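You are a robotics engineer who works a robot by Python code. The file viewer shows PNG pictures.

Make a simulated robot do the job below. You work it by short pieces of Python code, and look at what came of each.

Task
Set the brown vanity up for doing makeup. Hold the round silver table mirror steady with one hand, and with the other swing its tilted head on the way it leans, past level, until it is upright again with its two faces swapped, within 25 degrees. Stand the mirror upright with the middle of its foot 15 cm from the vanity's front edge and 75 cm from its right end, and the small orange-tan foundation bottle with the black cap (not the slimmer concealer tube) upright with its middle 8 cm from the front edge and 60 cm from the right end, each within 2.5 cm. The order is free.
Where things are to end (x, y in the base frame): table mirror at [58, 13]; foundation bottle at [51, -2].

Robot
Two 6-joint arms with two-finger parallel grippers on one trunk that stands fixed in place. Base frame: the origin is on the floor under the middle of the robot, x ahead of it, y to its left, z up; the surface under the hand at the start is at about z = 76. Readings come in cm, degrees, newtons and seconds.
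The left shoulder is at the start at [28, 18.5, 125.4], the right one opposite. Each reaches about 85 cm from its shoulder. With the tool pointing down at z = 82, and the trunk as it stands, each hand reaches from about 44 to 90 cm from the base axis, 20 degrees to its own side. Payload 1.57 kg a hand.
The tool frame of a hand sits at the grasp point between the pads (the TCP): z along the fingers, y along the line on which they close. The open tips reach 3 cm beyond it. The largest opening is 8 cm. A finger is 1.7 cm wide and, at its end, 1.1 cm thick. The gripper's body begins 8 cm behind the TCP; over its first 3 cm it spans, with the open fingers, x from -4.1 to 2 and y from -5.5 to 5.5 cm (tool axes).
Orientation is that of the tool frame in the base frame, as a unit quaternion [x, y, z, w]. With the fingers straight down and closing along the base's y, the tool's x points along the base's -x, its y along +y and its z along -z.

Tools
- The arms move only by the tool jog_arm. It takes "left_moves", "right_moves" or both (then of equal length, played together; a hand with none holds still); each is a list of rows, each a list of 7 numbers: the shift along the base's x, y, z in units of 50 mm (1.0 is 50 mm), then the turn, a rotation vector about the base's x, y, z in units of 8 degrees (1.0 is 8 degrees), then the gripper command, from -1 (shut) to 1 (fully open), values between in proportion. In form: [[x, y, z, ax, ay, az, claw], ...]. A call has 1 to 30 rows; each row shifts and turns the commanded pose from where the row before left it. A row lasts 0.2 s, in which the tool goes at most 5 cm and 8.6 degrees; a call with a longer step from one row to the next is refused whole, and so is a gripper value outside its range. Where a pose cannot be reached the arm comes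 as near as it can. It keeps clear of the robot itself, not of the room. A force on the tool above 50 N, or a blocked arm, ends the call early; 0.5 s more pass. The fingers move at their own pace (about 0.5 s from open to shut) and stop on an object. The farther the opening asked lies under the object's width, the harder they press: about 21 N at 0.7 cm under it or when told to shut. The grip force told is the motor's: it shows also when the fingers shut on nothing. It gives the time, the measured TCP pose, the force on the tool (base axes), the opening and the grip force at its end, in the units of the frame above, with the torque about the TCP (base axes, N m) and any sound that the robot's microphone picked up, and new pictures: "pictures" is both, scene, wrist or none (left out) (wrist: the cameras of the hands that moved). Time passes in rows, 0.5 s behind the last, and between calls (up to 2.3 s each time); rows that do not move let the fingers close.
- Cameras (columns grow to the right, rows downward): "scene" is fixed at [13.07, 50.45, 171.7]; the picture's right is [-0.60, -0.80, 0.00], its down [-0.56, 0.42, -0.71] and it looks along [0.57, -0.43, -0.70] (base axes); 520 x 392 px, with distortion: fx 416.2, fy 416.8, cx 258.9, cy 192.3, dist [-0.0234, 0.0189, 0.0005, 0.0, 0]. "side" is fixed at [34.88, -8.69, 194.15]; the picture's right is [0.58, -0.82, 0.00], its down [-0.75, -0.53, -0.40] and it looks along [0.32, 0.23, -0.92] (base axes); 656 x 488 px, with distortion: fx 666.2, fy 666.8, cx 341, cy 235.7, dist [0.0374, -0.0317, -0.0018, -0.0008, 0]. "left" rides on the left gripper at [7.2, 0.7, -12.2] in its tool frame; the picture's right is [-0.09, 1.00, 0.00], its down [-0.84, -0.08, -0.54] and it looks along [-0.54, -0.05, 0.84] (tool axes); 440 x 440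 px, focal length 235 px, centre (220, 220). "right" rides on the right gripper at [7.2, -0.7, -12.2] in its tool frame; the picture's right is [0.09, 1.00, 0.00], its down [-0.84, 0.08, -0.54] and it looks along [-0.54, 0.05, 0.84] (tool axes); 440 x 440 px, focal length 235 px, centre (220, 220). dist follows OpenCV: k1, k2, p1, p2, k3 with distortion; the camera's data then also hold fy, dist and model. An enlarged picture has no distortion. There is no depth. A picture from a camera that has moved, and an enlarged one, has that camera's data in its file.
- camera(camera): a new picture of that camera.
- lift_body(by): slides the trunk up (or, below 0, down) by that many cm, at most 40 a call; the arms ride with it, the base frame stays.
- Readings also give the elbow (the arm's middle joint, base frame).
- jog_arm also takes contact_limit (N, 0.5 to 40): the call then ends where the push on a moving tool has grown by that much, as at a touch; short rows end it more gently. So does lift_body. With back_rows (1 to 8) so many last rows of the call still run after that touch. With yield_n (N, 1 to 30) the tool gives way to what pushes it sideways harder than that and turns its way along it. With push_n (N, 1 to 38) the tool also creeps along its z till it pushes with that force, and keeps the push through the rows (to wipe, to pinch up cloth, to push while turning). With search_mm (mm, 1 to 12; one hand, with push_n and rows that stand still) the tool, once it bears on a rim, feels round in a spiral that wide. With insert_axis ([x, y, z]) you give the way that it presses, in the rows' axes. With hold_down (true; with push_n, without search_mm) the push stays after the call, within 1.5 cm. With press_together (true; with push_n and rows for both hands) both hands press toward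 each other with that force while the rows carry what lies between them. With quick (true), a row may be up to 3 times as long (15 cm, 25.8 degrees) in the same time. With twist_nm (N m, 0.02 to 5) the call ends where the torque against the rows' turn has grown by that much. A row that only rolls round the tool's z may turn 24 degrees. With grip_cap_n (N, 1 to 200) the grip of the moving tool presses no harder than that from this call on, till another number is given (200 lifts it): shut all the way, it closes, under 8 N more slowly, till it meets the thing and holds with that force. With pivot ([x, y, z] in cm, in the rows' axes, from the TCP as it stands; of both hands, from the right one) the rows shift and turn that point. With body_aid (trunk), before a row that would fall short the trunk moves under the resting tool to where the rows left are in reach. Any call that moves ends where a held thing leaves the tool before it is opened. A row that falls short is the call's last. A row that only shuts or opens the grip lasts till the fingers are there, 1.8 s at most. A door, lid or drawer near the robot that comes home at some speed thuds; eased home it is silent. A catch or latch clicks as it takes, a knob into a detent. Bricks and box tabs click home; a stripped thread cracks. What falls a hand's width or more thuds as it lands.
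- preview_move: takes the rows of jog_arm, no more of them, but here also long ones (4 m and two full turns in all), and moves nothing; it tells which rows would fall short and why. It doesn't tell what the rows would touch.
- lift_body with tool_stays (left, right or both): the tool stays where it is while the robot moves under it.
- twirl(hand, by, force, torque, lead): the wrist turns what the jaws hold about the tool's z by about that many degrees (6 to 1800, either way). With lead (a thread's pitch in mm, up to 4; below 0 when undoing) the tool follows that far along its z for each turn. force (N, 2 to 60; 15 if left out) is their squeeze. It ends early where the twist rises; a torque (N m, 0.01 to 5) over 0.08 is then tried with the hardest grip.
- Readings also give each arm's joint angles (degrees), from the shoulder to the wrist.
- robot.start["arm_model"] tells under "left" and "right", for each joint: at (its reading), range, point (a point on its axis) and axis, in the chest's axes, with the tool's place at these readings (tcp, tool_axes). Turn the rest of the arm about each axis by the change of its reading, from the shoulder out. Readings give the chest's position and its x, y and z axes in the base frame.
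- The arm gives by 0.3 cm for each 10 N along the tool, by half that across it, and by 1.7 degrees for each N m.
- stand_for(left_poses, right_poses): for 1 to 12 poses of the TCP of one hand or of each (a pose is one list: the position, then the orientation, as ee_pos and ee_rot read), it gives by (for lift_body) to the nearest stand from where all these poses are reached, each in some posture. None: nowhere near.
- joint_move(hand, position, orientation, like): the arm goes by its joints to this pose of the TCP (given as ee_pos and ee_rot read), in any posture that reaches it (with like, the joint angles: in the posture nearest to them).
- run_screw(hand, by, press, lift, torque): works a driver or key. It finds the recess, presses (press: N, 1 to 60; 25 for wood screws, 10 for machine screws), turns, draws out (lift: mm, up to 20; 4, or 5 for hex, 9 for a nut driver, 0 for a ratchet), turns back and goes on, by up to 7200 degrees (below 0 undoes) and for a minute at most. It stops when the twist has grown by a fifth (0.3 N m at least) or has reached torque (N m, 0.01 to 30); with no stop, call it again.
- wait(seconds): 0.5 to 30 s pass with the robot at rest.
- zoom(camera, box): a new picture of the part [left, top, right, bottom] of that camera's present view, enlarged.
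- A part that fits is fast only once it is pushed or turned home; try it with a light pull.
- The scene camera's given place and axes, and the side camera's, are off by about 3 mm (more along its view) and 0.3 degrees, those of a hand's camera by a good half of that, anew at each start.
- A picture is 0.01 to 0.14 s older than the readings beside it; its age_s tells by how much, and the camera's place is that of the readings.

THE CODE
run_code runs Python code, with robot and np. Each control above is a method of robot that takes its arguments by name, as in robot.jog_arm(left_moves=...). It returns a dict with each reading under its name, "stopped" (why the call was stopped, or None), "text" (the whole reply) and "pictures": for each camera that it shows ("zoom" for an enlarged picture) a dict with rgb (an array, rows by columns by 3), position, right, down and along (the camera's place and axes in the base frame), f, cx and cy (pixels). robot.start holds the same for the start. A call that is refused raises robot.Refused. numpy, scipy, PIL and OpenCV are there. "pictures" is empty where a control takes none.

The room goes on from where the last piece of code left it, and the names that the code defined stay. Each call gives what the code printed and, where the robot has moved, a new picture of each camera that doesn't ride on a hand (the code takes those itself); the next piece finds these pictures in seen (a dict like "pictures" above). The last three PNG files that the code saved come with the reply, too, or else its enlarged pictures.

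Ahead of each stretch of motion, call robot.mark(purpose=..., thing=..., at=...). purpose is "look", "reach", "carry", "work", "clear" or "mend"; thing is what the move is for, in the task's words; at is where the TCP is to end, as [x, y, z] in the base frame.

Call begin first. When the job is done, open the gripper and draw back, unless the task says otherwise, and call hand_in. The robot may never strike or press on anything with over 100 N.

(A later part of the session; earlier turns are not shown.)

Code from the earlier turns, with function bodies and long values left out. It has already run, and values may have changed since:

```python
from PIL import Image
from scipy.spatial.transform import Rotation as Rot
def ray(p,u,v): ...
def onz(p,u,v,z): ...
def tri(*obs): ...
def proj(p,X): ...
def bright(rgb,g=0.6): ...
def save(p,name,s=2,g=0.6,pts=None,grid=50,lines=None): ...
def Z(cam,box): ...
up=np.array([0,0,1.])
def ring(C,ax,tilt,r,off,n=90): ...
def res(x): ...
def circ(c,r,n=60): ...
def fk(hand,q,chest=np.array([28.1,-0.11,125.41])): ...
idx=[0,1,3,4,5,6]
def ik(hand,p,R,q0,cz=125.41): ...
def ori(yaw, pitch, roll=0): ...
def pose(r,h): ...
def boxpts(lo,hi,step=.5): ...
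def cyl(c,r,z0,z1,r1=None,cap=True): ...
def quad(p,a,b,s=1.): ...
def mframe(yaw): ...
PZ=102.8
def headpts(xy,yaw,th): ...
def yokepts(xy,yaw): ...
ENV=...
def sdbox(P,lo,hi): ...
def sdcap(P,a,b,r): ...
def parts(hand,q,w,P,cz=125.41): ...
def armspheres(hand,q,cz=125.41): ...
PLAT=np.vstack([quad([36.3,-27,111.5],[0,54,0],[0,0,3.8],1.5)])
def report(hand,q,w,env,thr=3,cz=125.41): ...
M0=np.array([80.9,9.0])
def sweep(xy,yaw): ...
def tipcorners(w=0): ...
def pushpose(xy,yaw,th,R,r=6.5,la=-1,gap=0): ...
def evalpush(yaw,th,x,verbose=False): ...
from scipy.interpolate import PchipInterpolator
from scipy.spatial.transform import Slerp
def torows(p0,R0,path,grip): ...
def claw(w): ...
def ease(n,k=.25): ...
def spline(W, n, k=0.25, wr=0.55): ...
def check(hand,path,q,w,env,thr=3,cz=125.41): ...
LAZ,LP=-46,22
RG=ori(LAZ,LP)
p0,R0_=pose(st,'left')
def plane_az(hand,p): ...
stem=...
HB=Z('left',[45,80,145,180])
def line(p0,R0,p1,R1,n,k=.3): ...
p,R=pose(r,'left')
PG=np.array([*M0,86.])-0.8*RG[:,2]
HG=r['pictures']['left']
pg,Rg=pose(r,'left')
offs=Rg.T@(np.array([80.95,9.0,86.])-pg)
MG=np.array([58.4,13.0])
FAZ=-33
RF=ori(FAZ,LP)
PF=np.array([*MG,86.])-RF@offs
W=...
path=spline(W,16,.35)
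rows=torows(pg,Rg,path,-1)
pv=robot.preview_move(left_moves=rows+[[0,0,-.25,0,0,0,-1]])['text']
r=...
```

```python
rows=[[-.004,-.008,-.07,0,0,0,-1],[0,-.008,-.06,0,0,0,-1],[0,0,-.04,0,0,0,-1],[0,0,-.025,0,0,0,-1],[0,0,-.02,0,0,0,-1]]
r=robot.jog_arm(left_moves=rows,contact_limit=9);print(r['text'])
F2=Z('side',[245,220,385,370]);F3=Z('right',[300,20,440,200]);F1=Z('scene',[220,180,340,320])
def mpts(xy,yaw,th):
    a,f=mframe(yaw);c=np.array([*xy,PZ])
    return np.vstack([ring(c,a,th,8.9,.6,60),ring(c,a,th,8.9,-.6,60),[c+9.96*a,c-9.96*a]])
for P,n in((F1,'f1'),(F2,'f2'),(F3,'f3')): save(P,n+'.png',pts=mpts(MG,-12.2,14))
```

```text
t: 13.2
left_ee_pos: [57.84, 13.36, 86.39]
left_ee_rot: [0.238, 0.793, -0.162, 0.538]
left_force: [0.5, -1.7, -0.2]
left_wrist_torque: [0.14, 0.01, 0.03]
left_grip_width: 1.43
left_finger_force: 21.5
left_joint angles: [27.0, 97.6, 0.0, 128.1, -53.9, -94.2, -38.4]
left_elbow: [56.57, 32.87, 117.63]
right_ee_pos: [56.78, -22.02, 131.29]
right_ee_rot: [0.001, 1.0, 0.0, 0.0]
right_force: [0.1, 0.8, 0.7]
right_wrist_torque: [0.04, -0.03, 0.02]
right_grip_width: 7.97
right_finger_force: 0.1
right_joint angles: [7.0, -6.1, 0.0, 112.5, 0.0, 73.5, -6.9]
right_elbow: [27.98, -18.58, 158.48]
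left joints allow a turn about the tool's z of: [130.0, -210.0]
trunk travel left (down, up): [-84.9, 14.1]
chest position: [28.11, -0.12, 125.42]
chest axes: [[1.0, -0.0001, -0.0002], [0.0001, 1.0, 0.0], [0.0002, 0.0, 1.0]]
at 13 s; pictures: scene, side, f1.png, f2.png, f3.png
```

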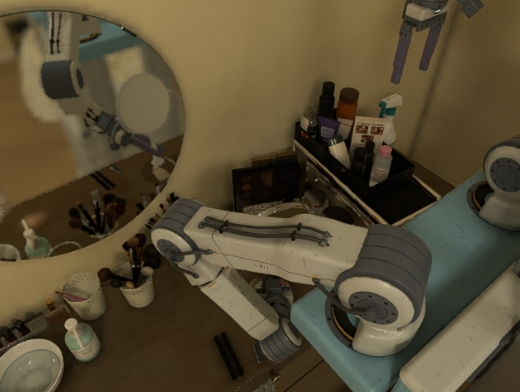

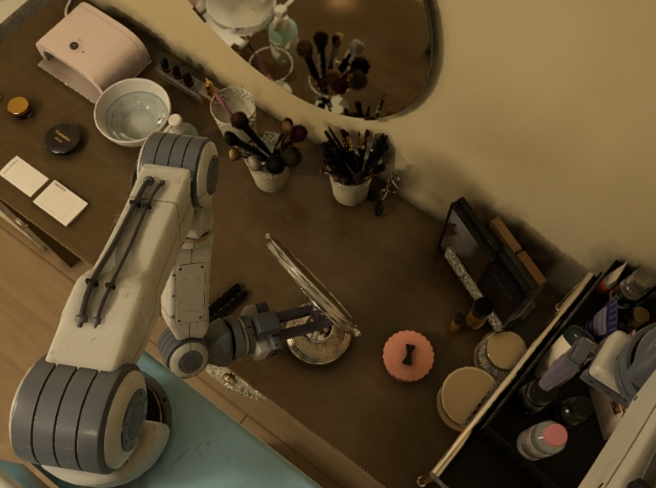

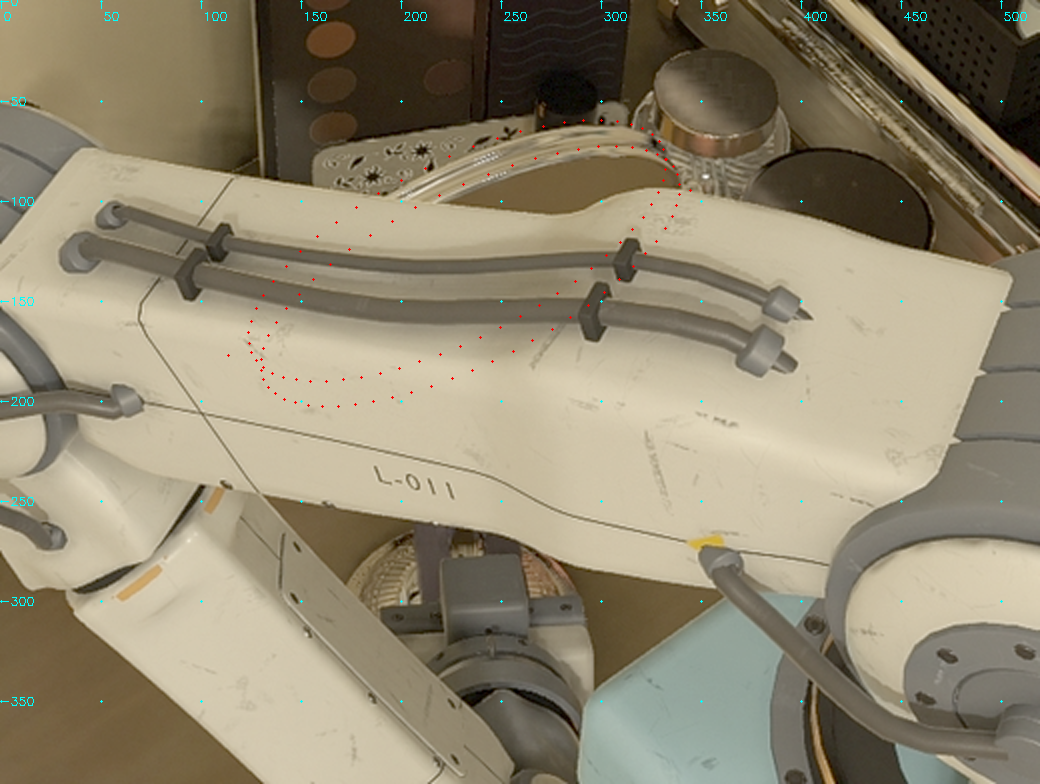

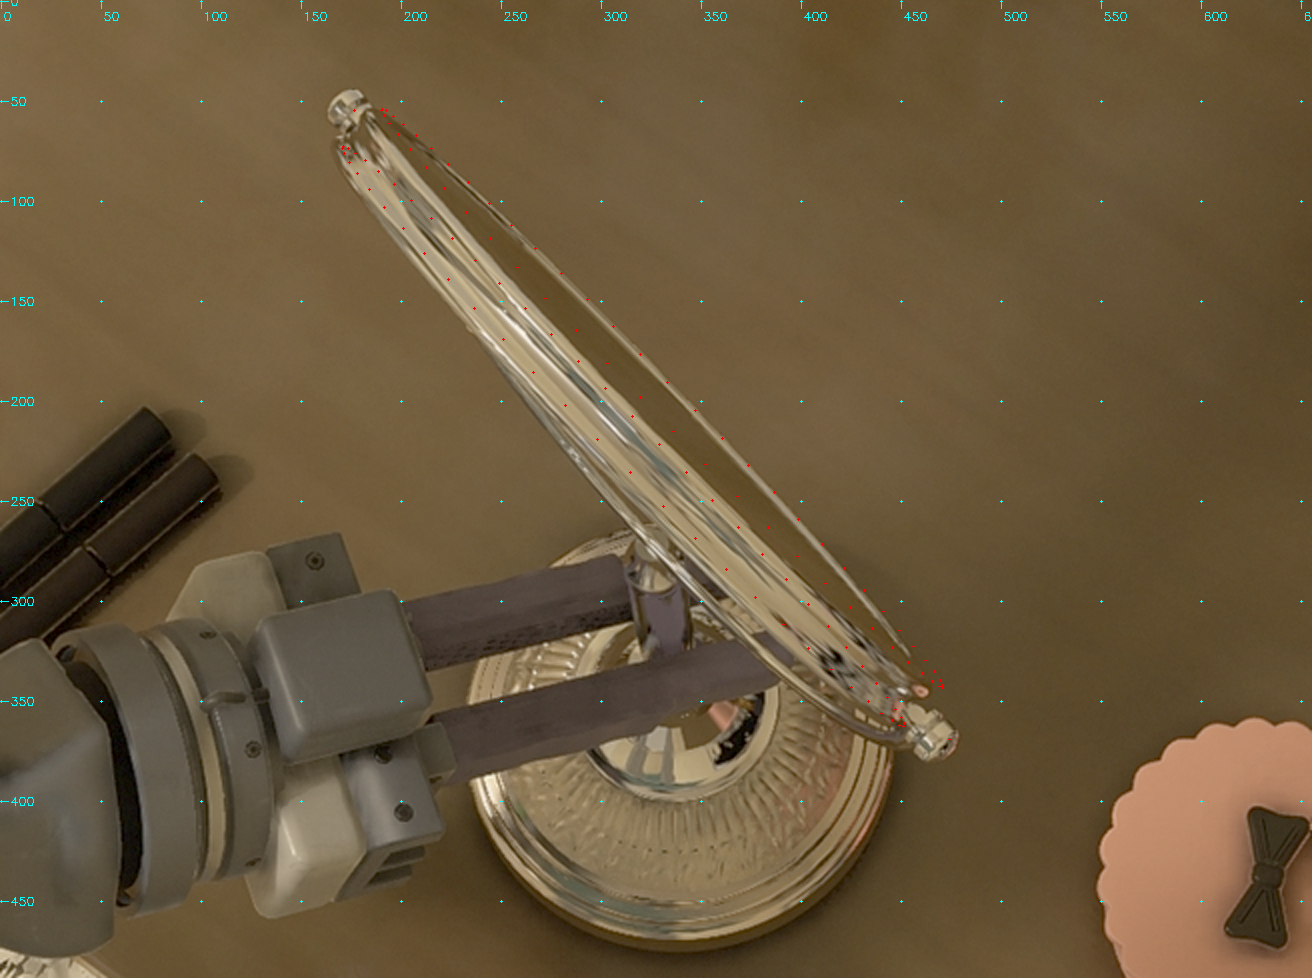

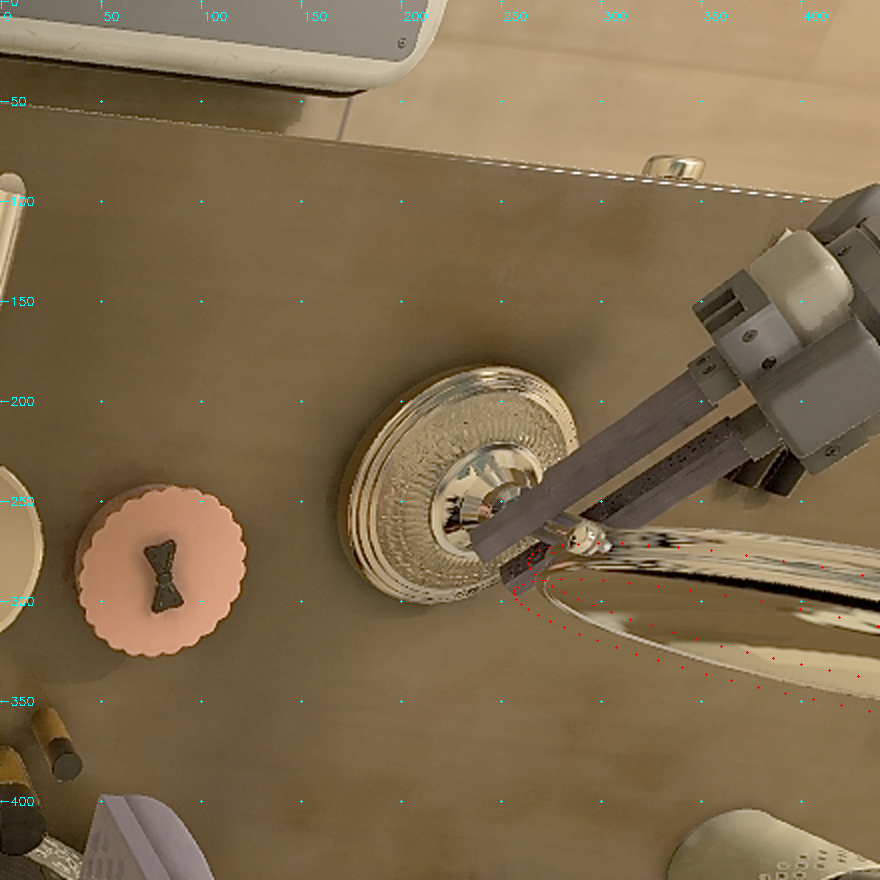

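```python
pl,pr=onz(F2,174,53,PZ),onz(F2,467,368,PZ);print(pl,pr,(pl+pr)/2,np.degrees(np.arctan2(*(pl-pr)[:2])),tri((F2,467,368),(F3,293,269)))
def parts(hand,q,w,P,cz=125.41):
    p,R,J=fk(hand,q,np.array([28.1,-0.11,cz]));T=(P-p)@R;Ta=T.copy();Ta[:,1]=np.abs(Ta[:,1])
    dr=np.stack([np.hypot(T[:,0],T[:,1])-3.8,np.abs(T[:,2]+17.5)-5.5],1)
    return {'finger':np.minimum(sdbox(Ta,[-.85,w/2,-1],[.85,w/2+1.1,3]),sdbox(Ta,[-1.,w/2,-10],[1.,w/2+1.45,-.2])).min(),
     'body':min(sdbox(T,[-2.2,-3.9,-13],[2.2,3.9,-8]).min(),sdbox(T,[-4.1,-1.9,-12.5],[0,1.9,-8]).min()),
     'neck':(np.linalg.norm(np.maximum(dr,0),axis=1)+np.minimum(dr.max(1),0)).min(),
     'cam':min(sdcap(T,[7.6,0,-13],[7.6,0,-13.1],2.7).min(),sdcap(T,[7.6,0,-13],[3,0,-15],1.5).min()),
     'fore':min(sdcap(P,J[5],J[4],4.2).min(),sdcap(P,J[4],J[3],5).min()),'upper':sdcap(P,J[1],J[3],5.).min()}
MC=np.array([58.25,13.05]);YAW=-12.5
TH=[14,50,90,120,150,180]
fpit=PchipInterpolator(TH,[88,85,79,70,59,50]);fdaz=PchipInterpolator(TH,[0,0,0,-1,-12,-24]);fyw=PchipInterpolator(TH,[-12,-12,-11,-10,-8,-6])
fr=PchipInterpolator(TH,[6.0,6.3,6.55,6.55,6.4,6.1])
def swing(th,gap=0):
    a,f=mframe(YAW);c=np.array([*MC,PZ]);t=np.radians(th)
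    tip=c+6.3*(up*np.cos(t)+f*np.sin(t))+1.6*a
    az=plane_az('right',tip)+fdaz(th);o=(float(az),float(fpit(th)),float(az-fyw(th)));R=ori(*o)
    p,m=pushpose(MC,YAW,th,R,fr(th),1.6,gap);return p,R,o
SL=armspheres('left',np.array(r['left_joint angles']))
q=np.array([-47,27,0,108,0,40,50.])
for th in [14,*range(20,181,10)]:
    p,R,o=swing(th);q,e=ik('right',p,R,q);S=armspheres('right',q)
    c3=(np.linalg.norm(S[:,None,:3]-SL[None,:,:3],axis=2)-S[:,None,3]-SL[None,:,3]).min()
    print(th,p.round(1),np.round(o),q[idx].round(0),round(e,2),round(c3,1),report('right',q,0,{'head':headpts(MC,YAW,th),'yoke':yokepts(MC,YAW),'plat':PLAT},5))
p0,R0_=pose(r,'right');pS,RS,oS=swing(14,.9);a,f=mframe(YAW)
def wp(hand,p,pit,yw): 
    az=plane_az(hand,p);return [*p,az,pit,az-yw]
W=[wp('right',p0,90,0),wp('right',[59.5,-2,126.5],89,-6),wp('right',pS-1.0*f+[0,-2,7],88,-11),[*pS,*oS]]
pathR=spline(W,16,.35)
check('right',pathR,np.array(r['right_joint angles']),np.clip(np.linspace(8,-4,16),0,8),{**ENV,'head':headpts(MC,YAW,14),'yoke':yokepts(MC,YAW)},6)
rowsR=torows(p0,R0_,pathR,np.clip(np.linspace(1,-2,16),-1,1))
sw=[swing(t)[:2] for t in np.linspace(14,180,14)]
print(robot.preview_move(right_moves=rowsR+torows(pS,RS,sw,-1))['text'])
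```

```text
[ 60.51  22.91 102.8 ] [ 56.16   3.56 102.8 ] [ 58.33  13.23 102.8 ] 12.669741246286385 (array([ 55.71,   3.35, 104.15]), [0.12924608317928465, 0.12924608317929193])
14 [ 58.4  14.6 112. ] [49. 88. 61.] [-48.  32. 101.   0.  45.  59.] 0.0 5.5 finger-head:0.1
20 [ 57.7  14.7 112. ] [50. 88. 62.] [-48.  31. 102.   0.  45.  60.] 0.0 5.2 finger-head:0.2
30 [ 56.6  14.9 111.8] [51. 87. 63.] [-50.  30. 104.   0.  42.  61.] 0.0 4.6 finger-head:0.2
40 [ 55.5  15.1 111.4] [52. 86. 64.] [-51.  29. 107.   0.  40.  63.] 0.0 3.9 finger-head:0.1
50 [ 54.5  15.3 110.7] [53. 85. 65.] [-52.  29. 109.   0.  37.  64.] 0.0 3.1 finger-head:0.1
60 [ 53.5  15.4 109.9] [54. 84. 66.] [-53.  29. 112.   0.  33.  65.] 0.0 2.4 finger-head:0.2
70 [ 52.8  15.5 108.9] [54. 82. 66.] [-54.  29. 115.   0.  29.  66.] 0.0 2.1 finger-head:0.1
80 [ 52.2  15.6 107.8] [55. 81. 66.] [-55.  29. 117.  -0.  24.  66.] 0.0 2.2 finger-head:0.1
90 [ 51.9  15.6 106.5] [55. 79. 66.] [-55.  30. 120.  -0.  19.  66.] 0.0 2.8 finger-head:0.1 cam-plat:4.8
100 [ 51.8  15.5 105.4] [55. 76. 65.] [-55.  31. 122.  -1.  13.  67.] 0.0 3.7 finger-head:0.1 cam-plat:3.9
110 [ 51.7  15.3 104.4] [54. 73. 64.] [-55.  32. 125.  -4.   6.  70.] 0.0 4.8 finger-head:0.1 cam-plat:3.2
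120 [ 51.9  15.1 103.4] [53. 70. 63.] [-55.  33. 128.  32.  -2.  33.] 0.0 5.4 finger-head:0.1 cam-plat:2.9
130 [ 52.1  15.  102.3] [50. 66. 59.] [-56.  35. 131.  14. -10.  50.] 0.0 4.6 finger-head:0.1 cam-plat:2.5
140 [ 52.5  14.8 101.4] [45. 63. 53.] [-57.  37. 133.  19. -18.  46.] 0.0 4.0 finger-head:0.1 cam-plat:2.1
150 [ 53.1  14.6 100.5] [39. 59. 47.] [-58.  40. 134.  24. -25.  42.] 0.0 3.7 finger-head:0.1 cam-plat:2.5 fore-plat:4.8
160 [53.8 14.4 99.8] [34. 56. 41.] [-60.  42. 134.  28. -31.  38.] 0.0 3.7 finger-head:0.1 body-head:4.5 finger-yoke:4.8 neck-plat:3.9 cam-plat:3.5 fore-plat:3.5
170 [54.5 14.3 99.3] [29. 53. 35.] [-61.  45. 134.  34. -36.  34.] 0.0 3.9 finger-head:0.1 body-head:3.7 finger-yoke:4.1 neck-plat:2.9 cam-plat:4.6 fore-plat:2.4
180 [55.4 14.2 99. ] [23. 50. 29.] [-63.  47. 132.  40. -39.  28.] 0.0 4.4 finger-head:0.1 body-head:2.8 finger-yoke:3.3 neck-plat:2.5 fore-plat:1.7
0 [ 56.9 -21.3 131.2] [  5.  -6. 112.  -0.  74.  -5.]  
1 [ 57.1 -20.  131. ] [  3.  -6. 113.  -0.  73.  -2.]  
2 [ 57.5 -17.9 130.7] [ -1.  -5. 113.   0.  73.   3.]  
3 [ 57.9 -15.2 130.2] [ -7.  -4. 112.   0.  72.   8.]  
4 [ 58.4 -11.8 129.4] [-13.  -2. 112.   0.  70.  16.]  
5 [ 58.9  -8.  128.4] [-19.   1. 111.   0.  68.  23.]  
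6 [ 59.3  -4.4 127.3] [-25.   4. 109.   0.  66.  30.]  
7 [ 59.6  -0.7 126.1] [-30.   8. 107.   0.  64.  36.]  
8 [ 59.9   3.3 124.6] [-35.  12. 104.  -0.  62.  42.]  
9 [ 60.1   7.3 122.9] [-39.  17. 101.  -0.  61.  48.]  
10 [ 60.2  10.5 120.9] [-42.  22.  98.  -0.  59.  53.]  
11 [ 60.2  12.4 118.8] [-44.  25.  97.   0.  56.  55.]  finger-head:5.1
12 [ 60.   13.4 116.4] [-45.  28.  97.   0.  53.  57.]  finger-head:3.0
13 [ 59.6  14.  114.3] [-46.  30.  98.   0.  50.  58.]  finger-head:1.8
14 [ 59.4  14.3 112.9] [-46.  31.  99.   0.  47.  58.]  finger-head:1.2
15 [ 59.3  14.4 112.2] [-47.  32. 100.   0.  46.  58.]  finger-head:0.9
right hand would fall short: row 26, 27, 28, 29 (row 26: the arm can't take that pose from this posture; short by 1.3 cm and 4.0 degrees; another posture of the arm reaches the last pose; with body_aid the robot looks for a place from which the rows are in reach)
at 13 s; pictures: scene, side
```

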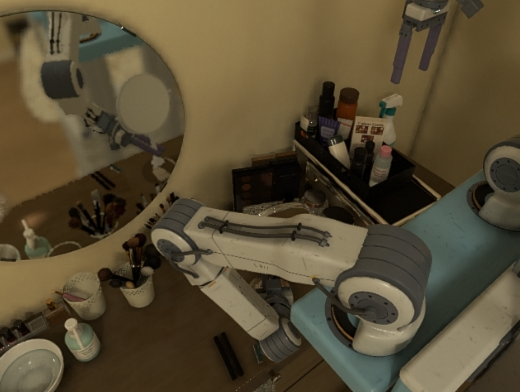

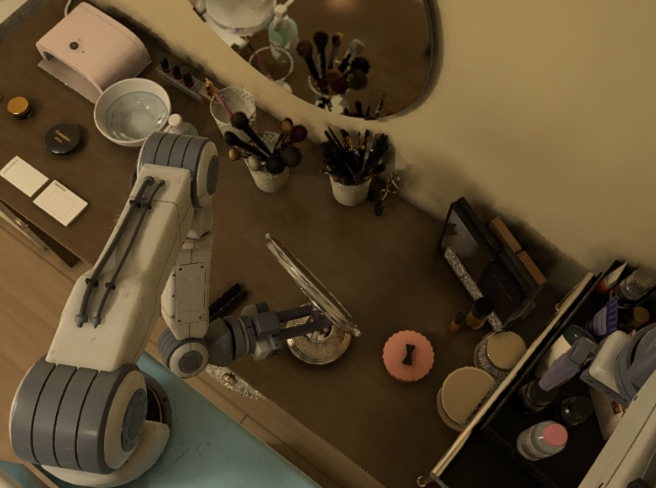

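```python
def mkswing(pits,dazs,rolls,las,rs=(6.0,6.3,6.5,6.5,6.3,5.9)):
    F=PchipInterpolator(TH,np.array([pits,dazs,rolls,las,rs],float).T)
    def swing(th,gap=0):
        pit,daz,roll,la,rr=F(th)
        a,f=mframe(YAW);c=np.array([*MC,PZ]);t=np.radians(th)
        tip=c+rr*(up*np.cos(t)+f*np.sin(t))+la*a
        for _ in range(2):
            o=(float(plane_az('right',tip)+daz),float(pit),float(roll));R=ori(*o)
            p,m=pushpose(MC,YAW,th,R,rr,la,gap);tip=p+3*R[:,2]
        return p,R,o
    return swing
def test(swing,show=True):
    q=np.array([-47,27,0,108,0,40,20.])
    for th in [14,*range(20,181,10)]:
        p,R,o=swing(th);q,e=ik('right',p,R,q);S=armspheres('right',q)
        c3=(np.linalg.norm(S[:,None,:3]-SL[None,:,:3],axis=2)-S[:,None,3]-SL[None,:,3]).min()
        if show and th in (70,120,140,160,170,180): print(th,p.round(1),np.round(o),q[idx].round(0),round(e,2),round(c3,1),report('right',q,0,{'head':headpts(MC,YAW,th),'yoke':yokepts(MC,YAW),'plat':PLAT},5))
    pS,RS,oS=swing(14,.9)
    W=[wp('right',p0,90,0),wp('right',[59.5,-2,126.5],89,(oS[0]-oS[2])*.55),wp('right',pS-1.0*f+[0,-2,7],88,(oS[0]-oS[2])*.95),[*pS,*oS]]
    pathR=spline(W,16,.35);rowsR=torows(p0,R0_,pathR,np.clip(np.linspace(1,-2,16),-1,1))
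    sw=[swing(t)[:2] for t in [30,50,70,90,100,110,120,130,140,148,156,164,172,180]]
    print(robot.preview_move(right_moves=rowsR+torows(pS,RS,sw,-1))['text'])
    return pathR,rowsR
s1=mkswing([88,85,79,69,58,47],[0,0,0,0,-4,-12],[10,8,3,-5,-15,-22],[0,0,.3,.8,1.3,1.6]);test(s1)
s2=mkswing([88,83,74,61,48,36],[0,0,0,0,0,0],[10,8,3,-3,-10,-15],[0,0,0,.3,.6,.8]);test(s2)
s3=mkswing([88,85,79,69,58,50],[0,0,0,0,-6,-18],[15,15,15,12,8,5],[1,1,1.3,1.8,2.3,2.6]);_=test(s3)
```

```text
70 [ 52.5  14.1 109. ] [53. 83.  6.] [-53.  27. 118.   0.  28.   6.] 0.0 6.1 finger-head:0.0
120 [ 51.7  14.3 103.4] [54. 69. -5.] [-54.  32. 131.  -0.  -4.  -5.] 0.0 5.6 finger-head:0.1
140 [ 52.6  14.2 101.4] [ 51.  62. -12.] [-54.  37. 135.   4. -20. -13.] 0.0 4.2 finger-head:0.0
160 [53.9 13.9 99.9] [ 45.  54. -18.] [-54.  42. 137.   9. -35. -18.] 0.0 3.9 finger-head:-0.0 body-head:3.9 finger-yoke:4.8 fore-plat:4.7
170 [54.7 13.8 99.4] [ 41.  51. -20.] [-55.  45. 138.  13. -42. -19.] 0.0 4.1 finger-head:0.1 body-head:3.0 finger-yoke:4.0 body-yoke:4.7 neck-plat:4.1 fore-plat:3.7
180 [55.4 13.7 99.1] [ 37.  47. -22.] [-57.  48. 138.  18. -48. -20.] 0.0 4.5 finger-head:0.2 body-head:2.1 neck-head:4.3 finger-yoke:3.6 body-yoke:4.3 neck-plat:3.4 fore-plat:2.7
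every row is in reach
70 [ 52.4  13.8 109. ] [53. 79.  6.] [-53.  26. 121.   0.  22.   6.] 0.0 6.6 finger-head:0.0
120 [ 51.4  13.5 103.3] [54. 61. -3.] [-54.  33. 138.  -0. -20.  -3.] 0.0 5.7 finger-head:0.1
140 [ 52.2  13.2 101.2] [53. 52. -8.] [-53.  40. 142.   0. -40.  -8.] 0.0 4.4 finger-head:0.0 neck-plat:4.6 fore-plat:4.2
160 [53.6 12.8 99.6] [ 51.  44. -12.] [-51.  49. 144.   0. -59. -12.] 0.0 4.0 finger-head:0.1 body-head:3.4 finger-yoke:4.7 body-yoke:3.7 neck-plat:3.4 fore-plat:2.9
170 [54.4 12.6 99. ] [ 50.  40. -14.] [-50.  53. 143.   0. -66. -14.] 0.0 4.3 finger-head:0.1 body-head:2.5 finger-yoke:3.9 body-yoke:2.7 neck-plat:3.5 fore-plat:2.8
180 [55.3 12.3 98.7] [ 49.  36. -15.] [-49.  57. 143.  -0. -73. -15.] 0.0 4.8 finger-head:0.2 body-head:1.6 neck-head:4.2 finger-yoke:3.4 body-yoke:2.0 neck-yoke:4.8 neck-plat:3.6 fore-plat:2.8
every row is in reach
70 [ 52.7  15.  109. ] [54. 83. 15.] [-54.  28. 116.   0.  29.  15.] 0.0 5.3 finger-head:0.0
120 [ 52.   15.3 103.3] [55. 69. 12.] [-55.  33. 129.  -0.  -3.  12.] 0.0 5.3 finger-head:0.0 cam-plat:5.0
140 [ 52.8  15.2 101.4] [50. 61.  9.] [-55.  37. 133.   7. -19.   7.] 0.0 4.0 finger-head:0.1 cam-plat:5.0
160 [ 54.  15. 100.] [43. 55.  7.] [-57.  42. 135.  15. -32.   6.] 0.0 3.6 finger-head:0.1 body-head:3.9 finger-yoke:4.9 neck-plat:5.0 fore-plat:4.6
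170 [54.7 15.  99.5] [38. 52.  6.] [-58.  44. 134.  21. -37.   5.] 0.0 3.8 finger-head:0.1 body-head:3.1 finger-yoke:4.0 neck-plat:4.0 fore-plat:3.6
180 [55.5 14.9 99.2] [32. 50.  5.] [-60.  46. 133.  28. -40.   5.] 0.0 4.2 finger-head:0.1 body-head:2.4 neck-head:4.7 finger-yoke:3.4 neck-plat:3.5 fore-plat:2.8
every row is in reach
at 13 s; pictures: scene, side
```

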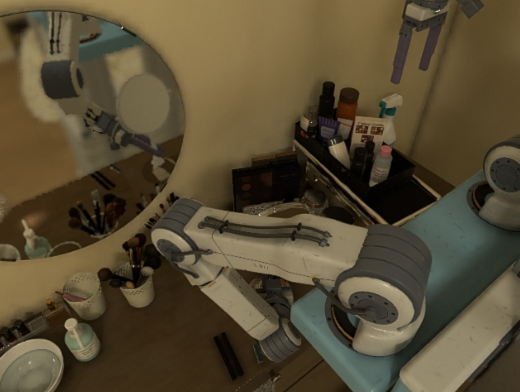

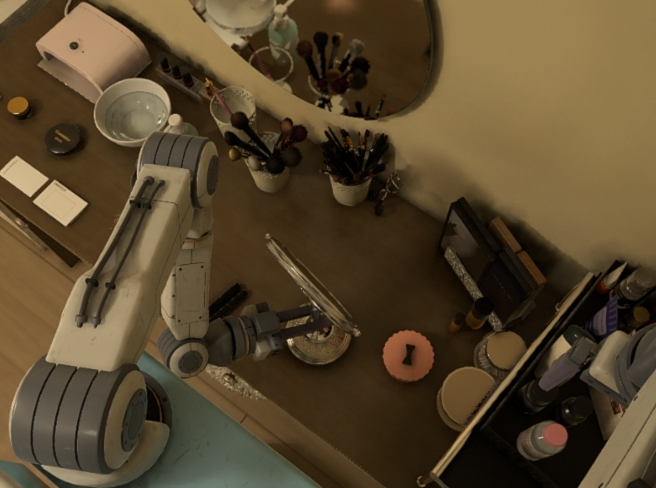

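```python
swing=s3;pathR,rowsR=test(swing,False)
check('right',pathR[9:],np.array([-40,17,0,100,0,60,10.]),0,{**ENV,'head':headpts(MC,YAW,14),'yoke':yokepts(MC,YAW)},6)
robot.mark(purpose='reach',thing="table mirror's head",at=pathR[-1][0].tolist())
r=robot.jog_arm(right_moves=rowsR,pictures='wrist');print(r['text'])
save(r['pictures']['right'],'h1.png',pts=mpts(MC,YAW,14))
```

```text
every row is in reach
0 [ 60.3   6.8 123. ] [-38.  17. 101.  -0.  61.  13.]  
1 [ 60.5  10.  120.9] [-41.  21.  98.  -0.  59.  13.]  
2 [ 60.5  11.8 118.8] [-43.  25.  97.   0.  56.  14.]  finger-head:5.0
3 [ 60.3  12.8 116.5] [-44.  28.  98.   0.  53.  14.]  finger-head:3.0
4 [ 60.   13.3 114.4] [-45.  30.  99.   0.  50.  14.]  finger-head:1.9
5 [ 59.7  13.6 113. ] [-46.  31. 100.   0.  47.  15.]  finger-head:1.2
6 [ 59.6  13.7 112.3] [-46.  32. 100.   0.  46.  15.]  finger-head:0.9
t: 16.9
left_ee_pos: [57.81, 13.38, 86.36]
left_ee_rot: [0.238, 0.792, -0.161, 0.538]
left_force: [1.1, -1.9, -0.6]
left_wrist_torque: [0.19, 0.02, 0.02]
left_grip_width: 1.43
left_finger_force: 21.1
left_joint angles: [27.0, 97.6, 0.0, 128.1, -53.8, -94.2, -38.5]
left_elbow: [56.57, 32.87, 117.63]
right_ee_pos: [59.67, 13.76, 112.21]
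right_ee_rot: [-0.265, 0.964, 0.009, 0.013]
right_force: [-0.8, -0.3, 0.7]
right_wrist_torque: [-0.01, 0.0, -0.03]
right_grip_width: 0.02
right_finger_force: 15.4
right_joint angles: [-45.6, 31.8, 0.0, 100.0, 0.0, 46.4, 14.8]
right_elbow: [41.99, -3.9, 151.54]
right joints allow a turn about the tool's z of: [150.0, -180.0]
trunk travel left (down, up): [-84.9, 14.1]
chest position: [28.1, -0.11, 125.41]
chest axes: [[1.0, 0.0, -0.0001], [0.0, 1.0, 0.0], [0.0001, 0.0, 1.0]]
at 17 s; pictures: scene, side, h1.png
```

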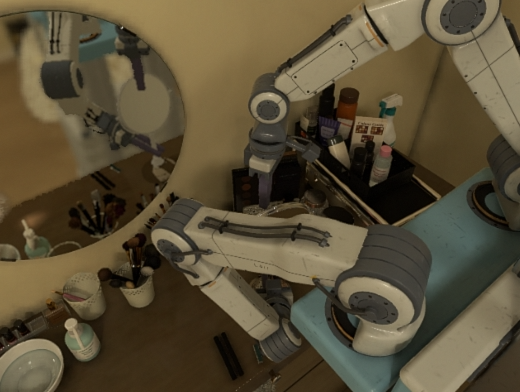

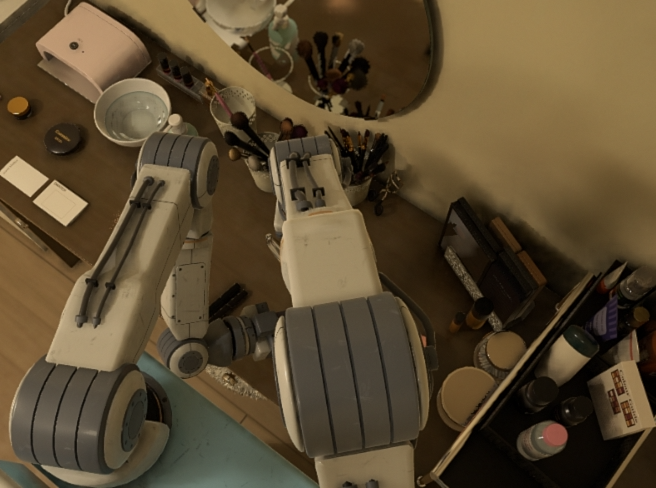

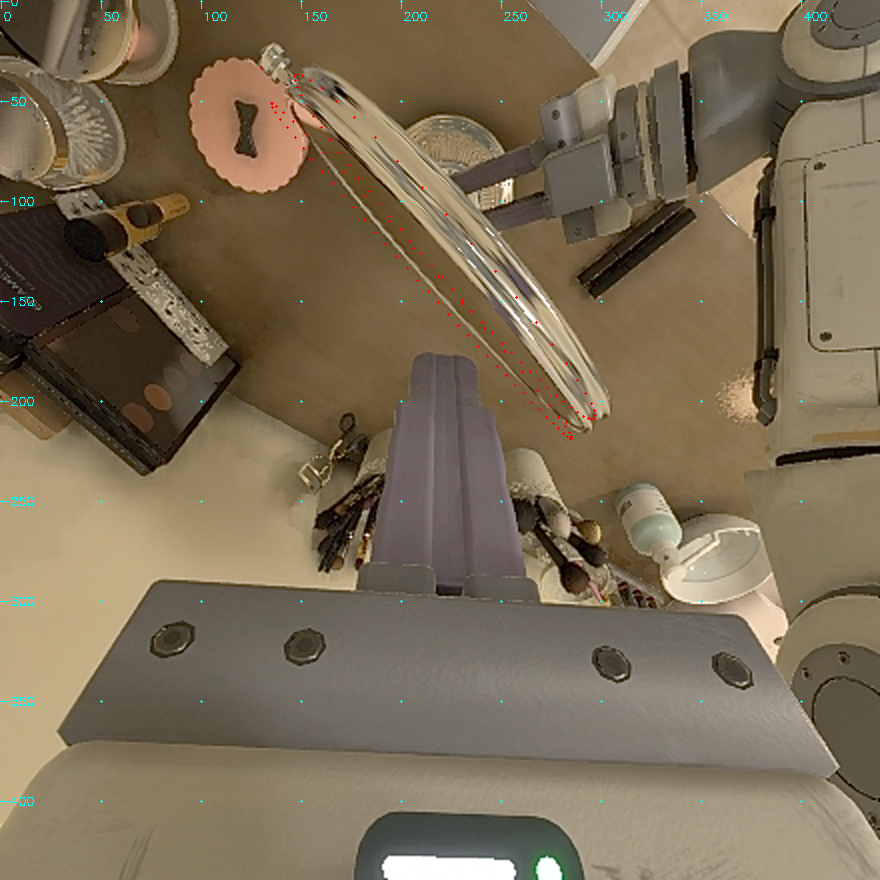

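```python
print(tri((F2,467,368),(F3,293,269),(r['pictures']['right'],136,29)))
MC=np.array([58.05,13.1]);PZ=103.0
p,R=pose(r,'right')
path=[swing(14,.5)[:2]]+[swing(t)[:2] for t in [15,21,28,35,42,49,56,63,70,77,84,90,95]]
robot.mark(purpose='work',thing="table mirror's head",at=swing(180)[0].tolist())
r=robot.jog_arm(right_moves=torows(p,R,path,-1),contact_limit=15,pictures='wrist');print(r['text'])
save(r['pictures']['right'],'h1.png',pts=mpts(MC,YAW,95))
Lc=robot.camera(camera='left')['pictures']['left']
Image.fromarray(bright(np.hstack([HG['rgb'],Lc['rgb']]))).save('h.png')
```

```text
(array([ 55.71,   3.62, 103.6 ]), [0.30762306853052, 0.0670945060658422, 0.24853160312145797])
t: 22.1
left_ee_pos: [57.8, 13.4, 86.35]
left_ee_rot: [0.236, 0.793, -0.159, 0.538]
left_force: [-0.3, -0.3, 1.2]
left_wrist_torque: [0.12, -0.05, 0.01]
left_grip_width: 1.43
left_finger_force: 21.2
left_joint angles: [27.0, 97.7, 0.0, 128.1, -53.9, -94.3, -38.5]
left_elbow: [56.63, 33.14, 117.49]
right_ee_pos: [51.56, 15.25, 106.2]
right_ee_rot: [-0.344, 0.933, 0.06, 0.089]
right_force: [0.4, -0.6, 0.1]
right_wrist_torque: [0.0, 0.0, 0.01]
right_grip_width: 0.02
right_finger_force: 15.7
right_joint angles: [-55.2, 29.9, 0.0, 122.0, -0.6, 15.7, 15.3]
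right_elbow: [39.42, -2.7, 152.39]
right joints allow a turn about the tool's z of: [160.0, -190.0]
trunk travel left (down, up): [-84.9, 14.1]
chest position: [28.09, -0.11, 125.42]
chest axes: [[1.0, 0.0, 0.0], [0.0, 1.0, 0.0], [0.0, 0.0, 1.0]]
at 22 s; pictures: scene, side, h1.png, h.png
```

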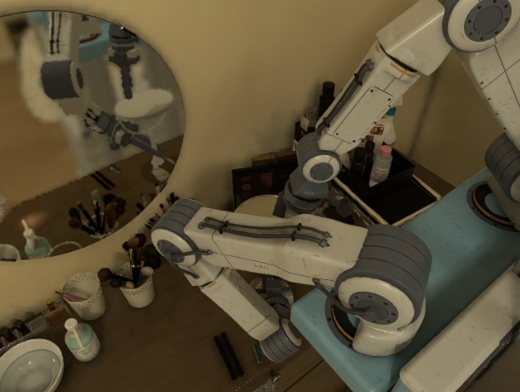

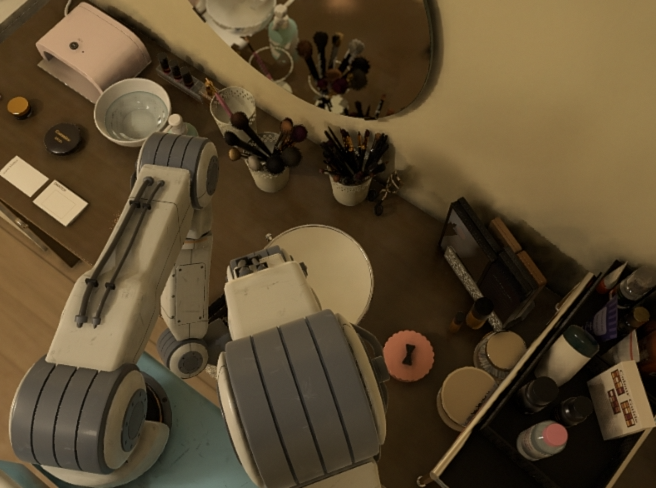

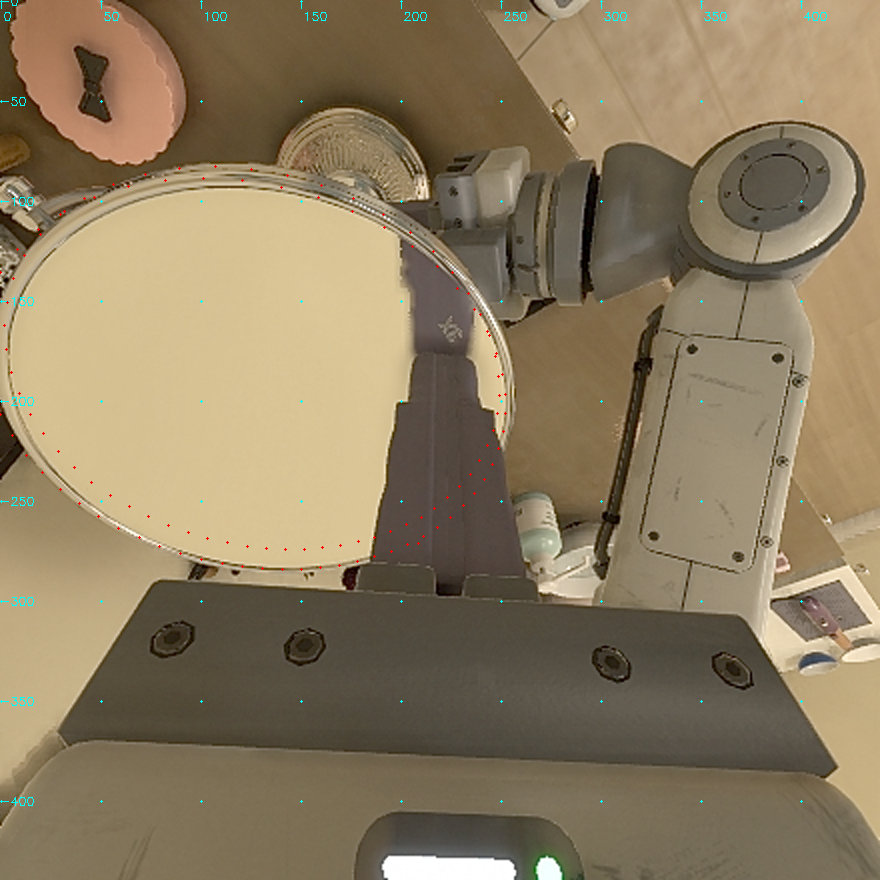

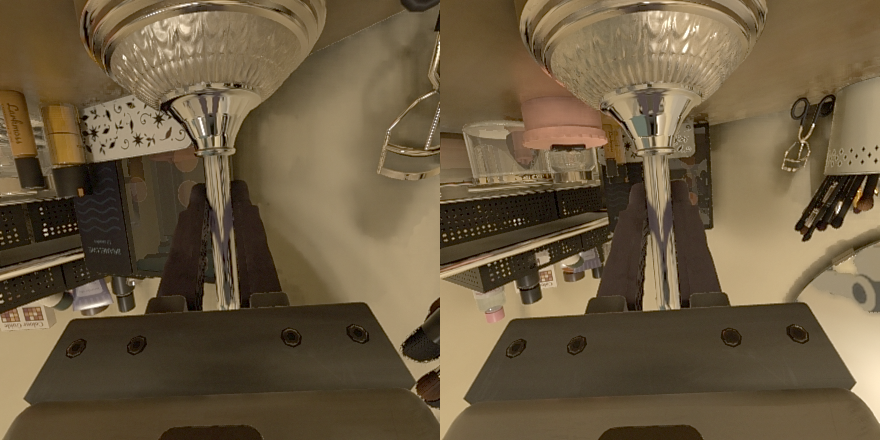

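```python
p,R=pose(r,'right')
path=[swing(t)[:2] for t in [100,106,112,118,124,130,136,142,148,154,160,166,171,176,179]]
rows=torows(p,R,path,-1)
pv=robot.preview_move(right_moves=rows)['text'];print(pv)
if 'every row' in pv:
    r=robot.jog_arm(right_moves=rows,contact_limit=12,pictures='wrist');print(r['text'])
    save(r['pictures']['right'],'h1.png',pts=mpts(MC,YAW,180))
```

```text
every row is in reach
t: 26.1
left_ee_pos: [57.8, 13.4, 86.35]
left_ee_rot: [0.235, 0.793, -0.159, 0.539]
left_force: [0.0, -0.4, -0.2]
left_wrist_torque: [0.17, 0.01, 0.05]
left_grip_width: 1.43
left_finger_force: 21.1
left_joint angles: [27.0, 97.7, 0.0, 128.0, -53.9, -94.3, -38.6]
left_elbow: [56.63, 33.14, 117.49]
right_ee_pos: [55.19, 14.89, 99.25]
right_ee_rot: [-0.226, 0.913, 0.113, 0.321]
right_force: [-0.9, 0.8, 0.8]
right_wrist_torque: [0.01, 0.04, 0.0]
right_grip_width: 0.02
right_finger_force: 15.6
right_joint angles: [-59.4, 45.9, 0.0, 134.0, 26.2, -39.7, 5.4]
right_elbow: [41.1, 3.8, 145.88]
right joints allow a turn about the tool's z of: [160.0, -170.0]
trunk travel left (down, up): [-84.9, 14.1]
chest position: [28.1, -0.11, 125.41]
chest axes: [[1.0, 0.0, -0.0001], [0.0, 1.0, 0.0], [0.0001, 0.0, 1.0]]
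at 26 s; pictures: scene, side, h1.png
```

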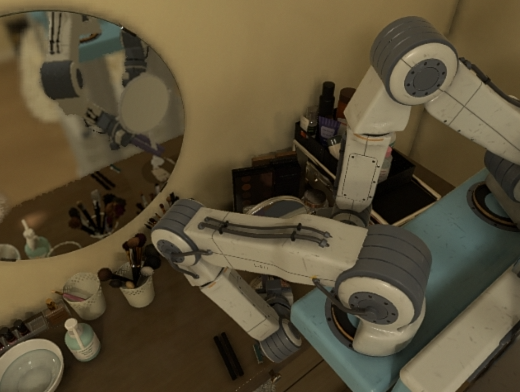

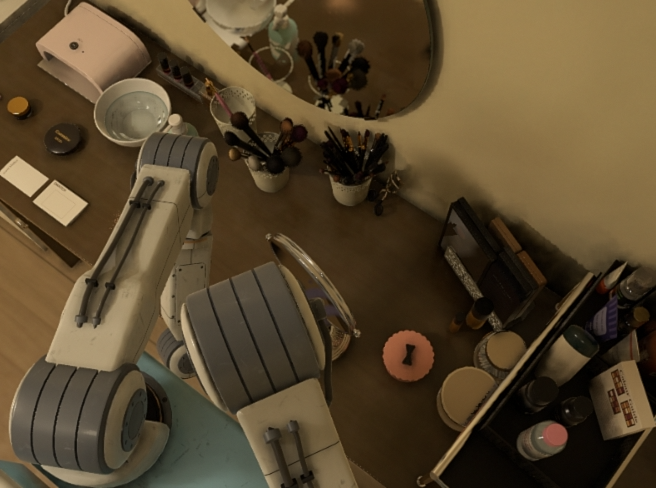

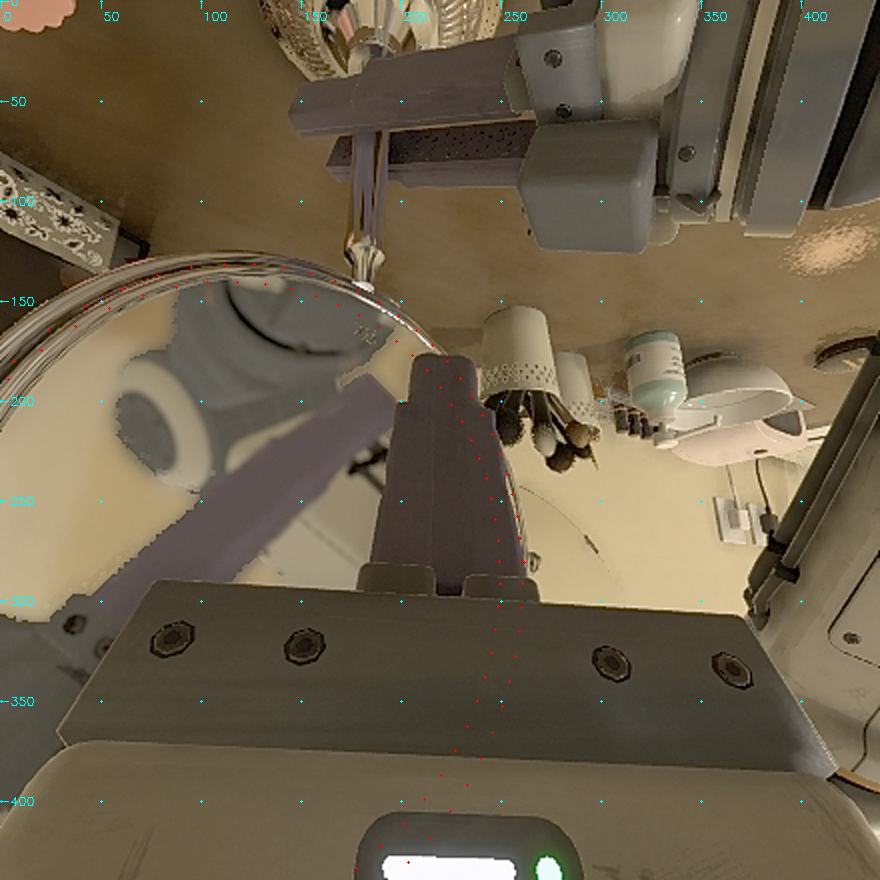

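```python
F2=Z('side',[245,220,385,370]);F1=Z('scene',[220,180,340,260])
PZ=102.8
save(F2,'f2.png',pts=mpts(np.array([58.33,13.23]),YAW,180));save(F1,'f1.png',pts=mpts(np.array([58.3,13.15]),YAW,180))
PZ=103.
```

```text
at 26 s; pictures: f2.png, f1.png
```

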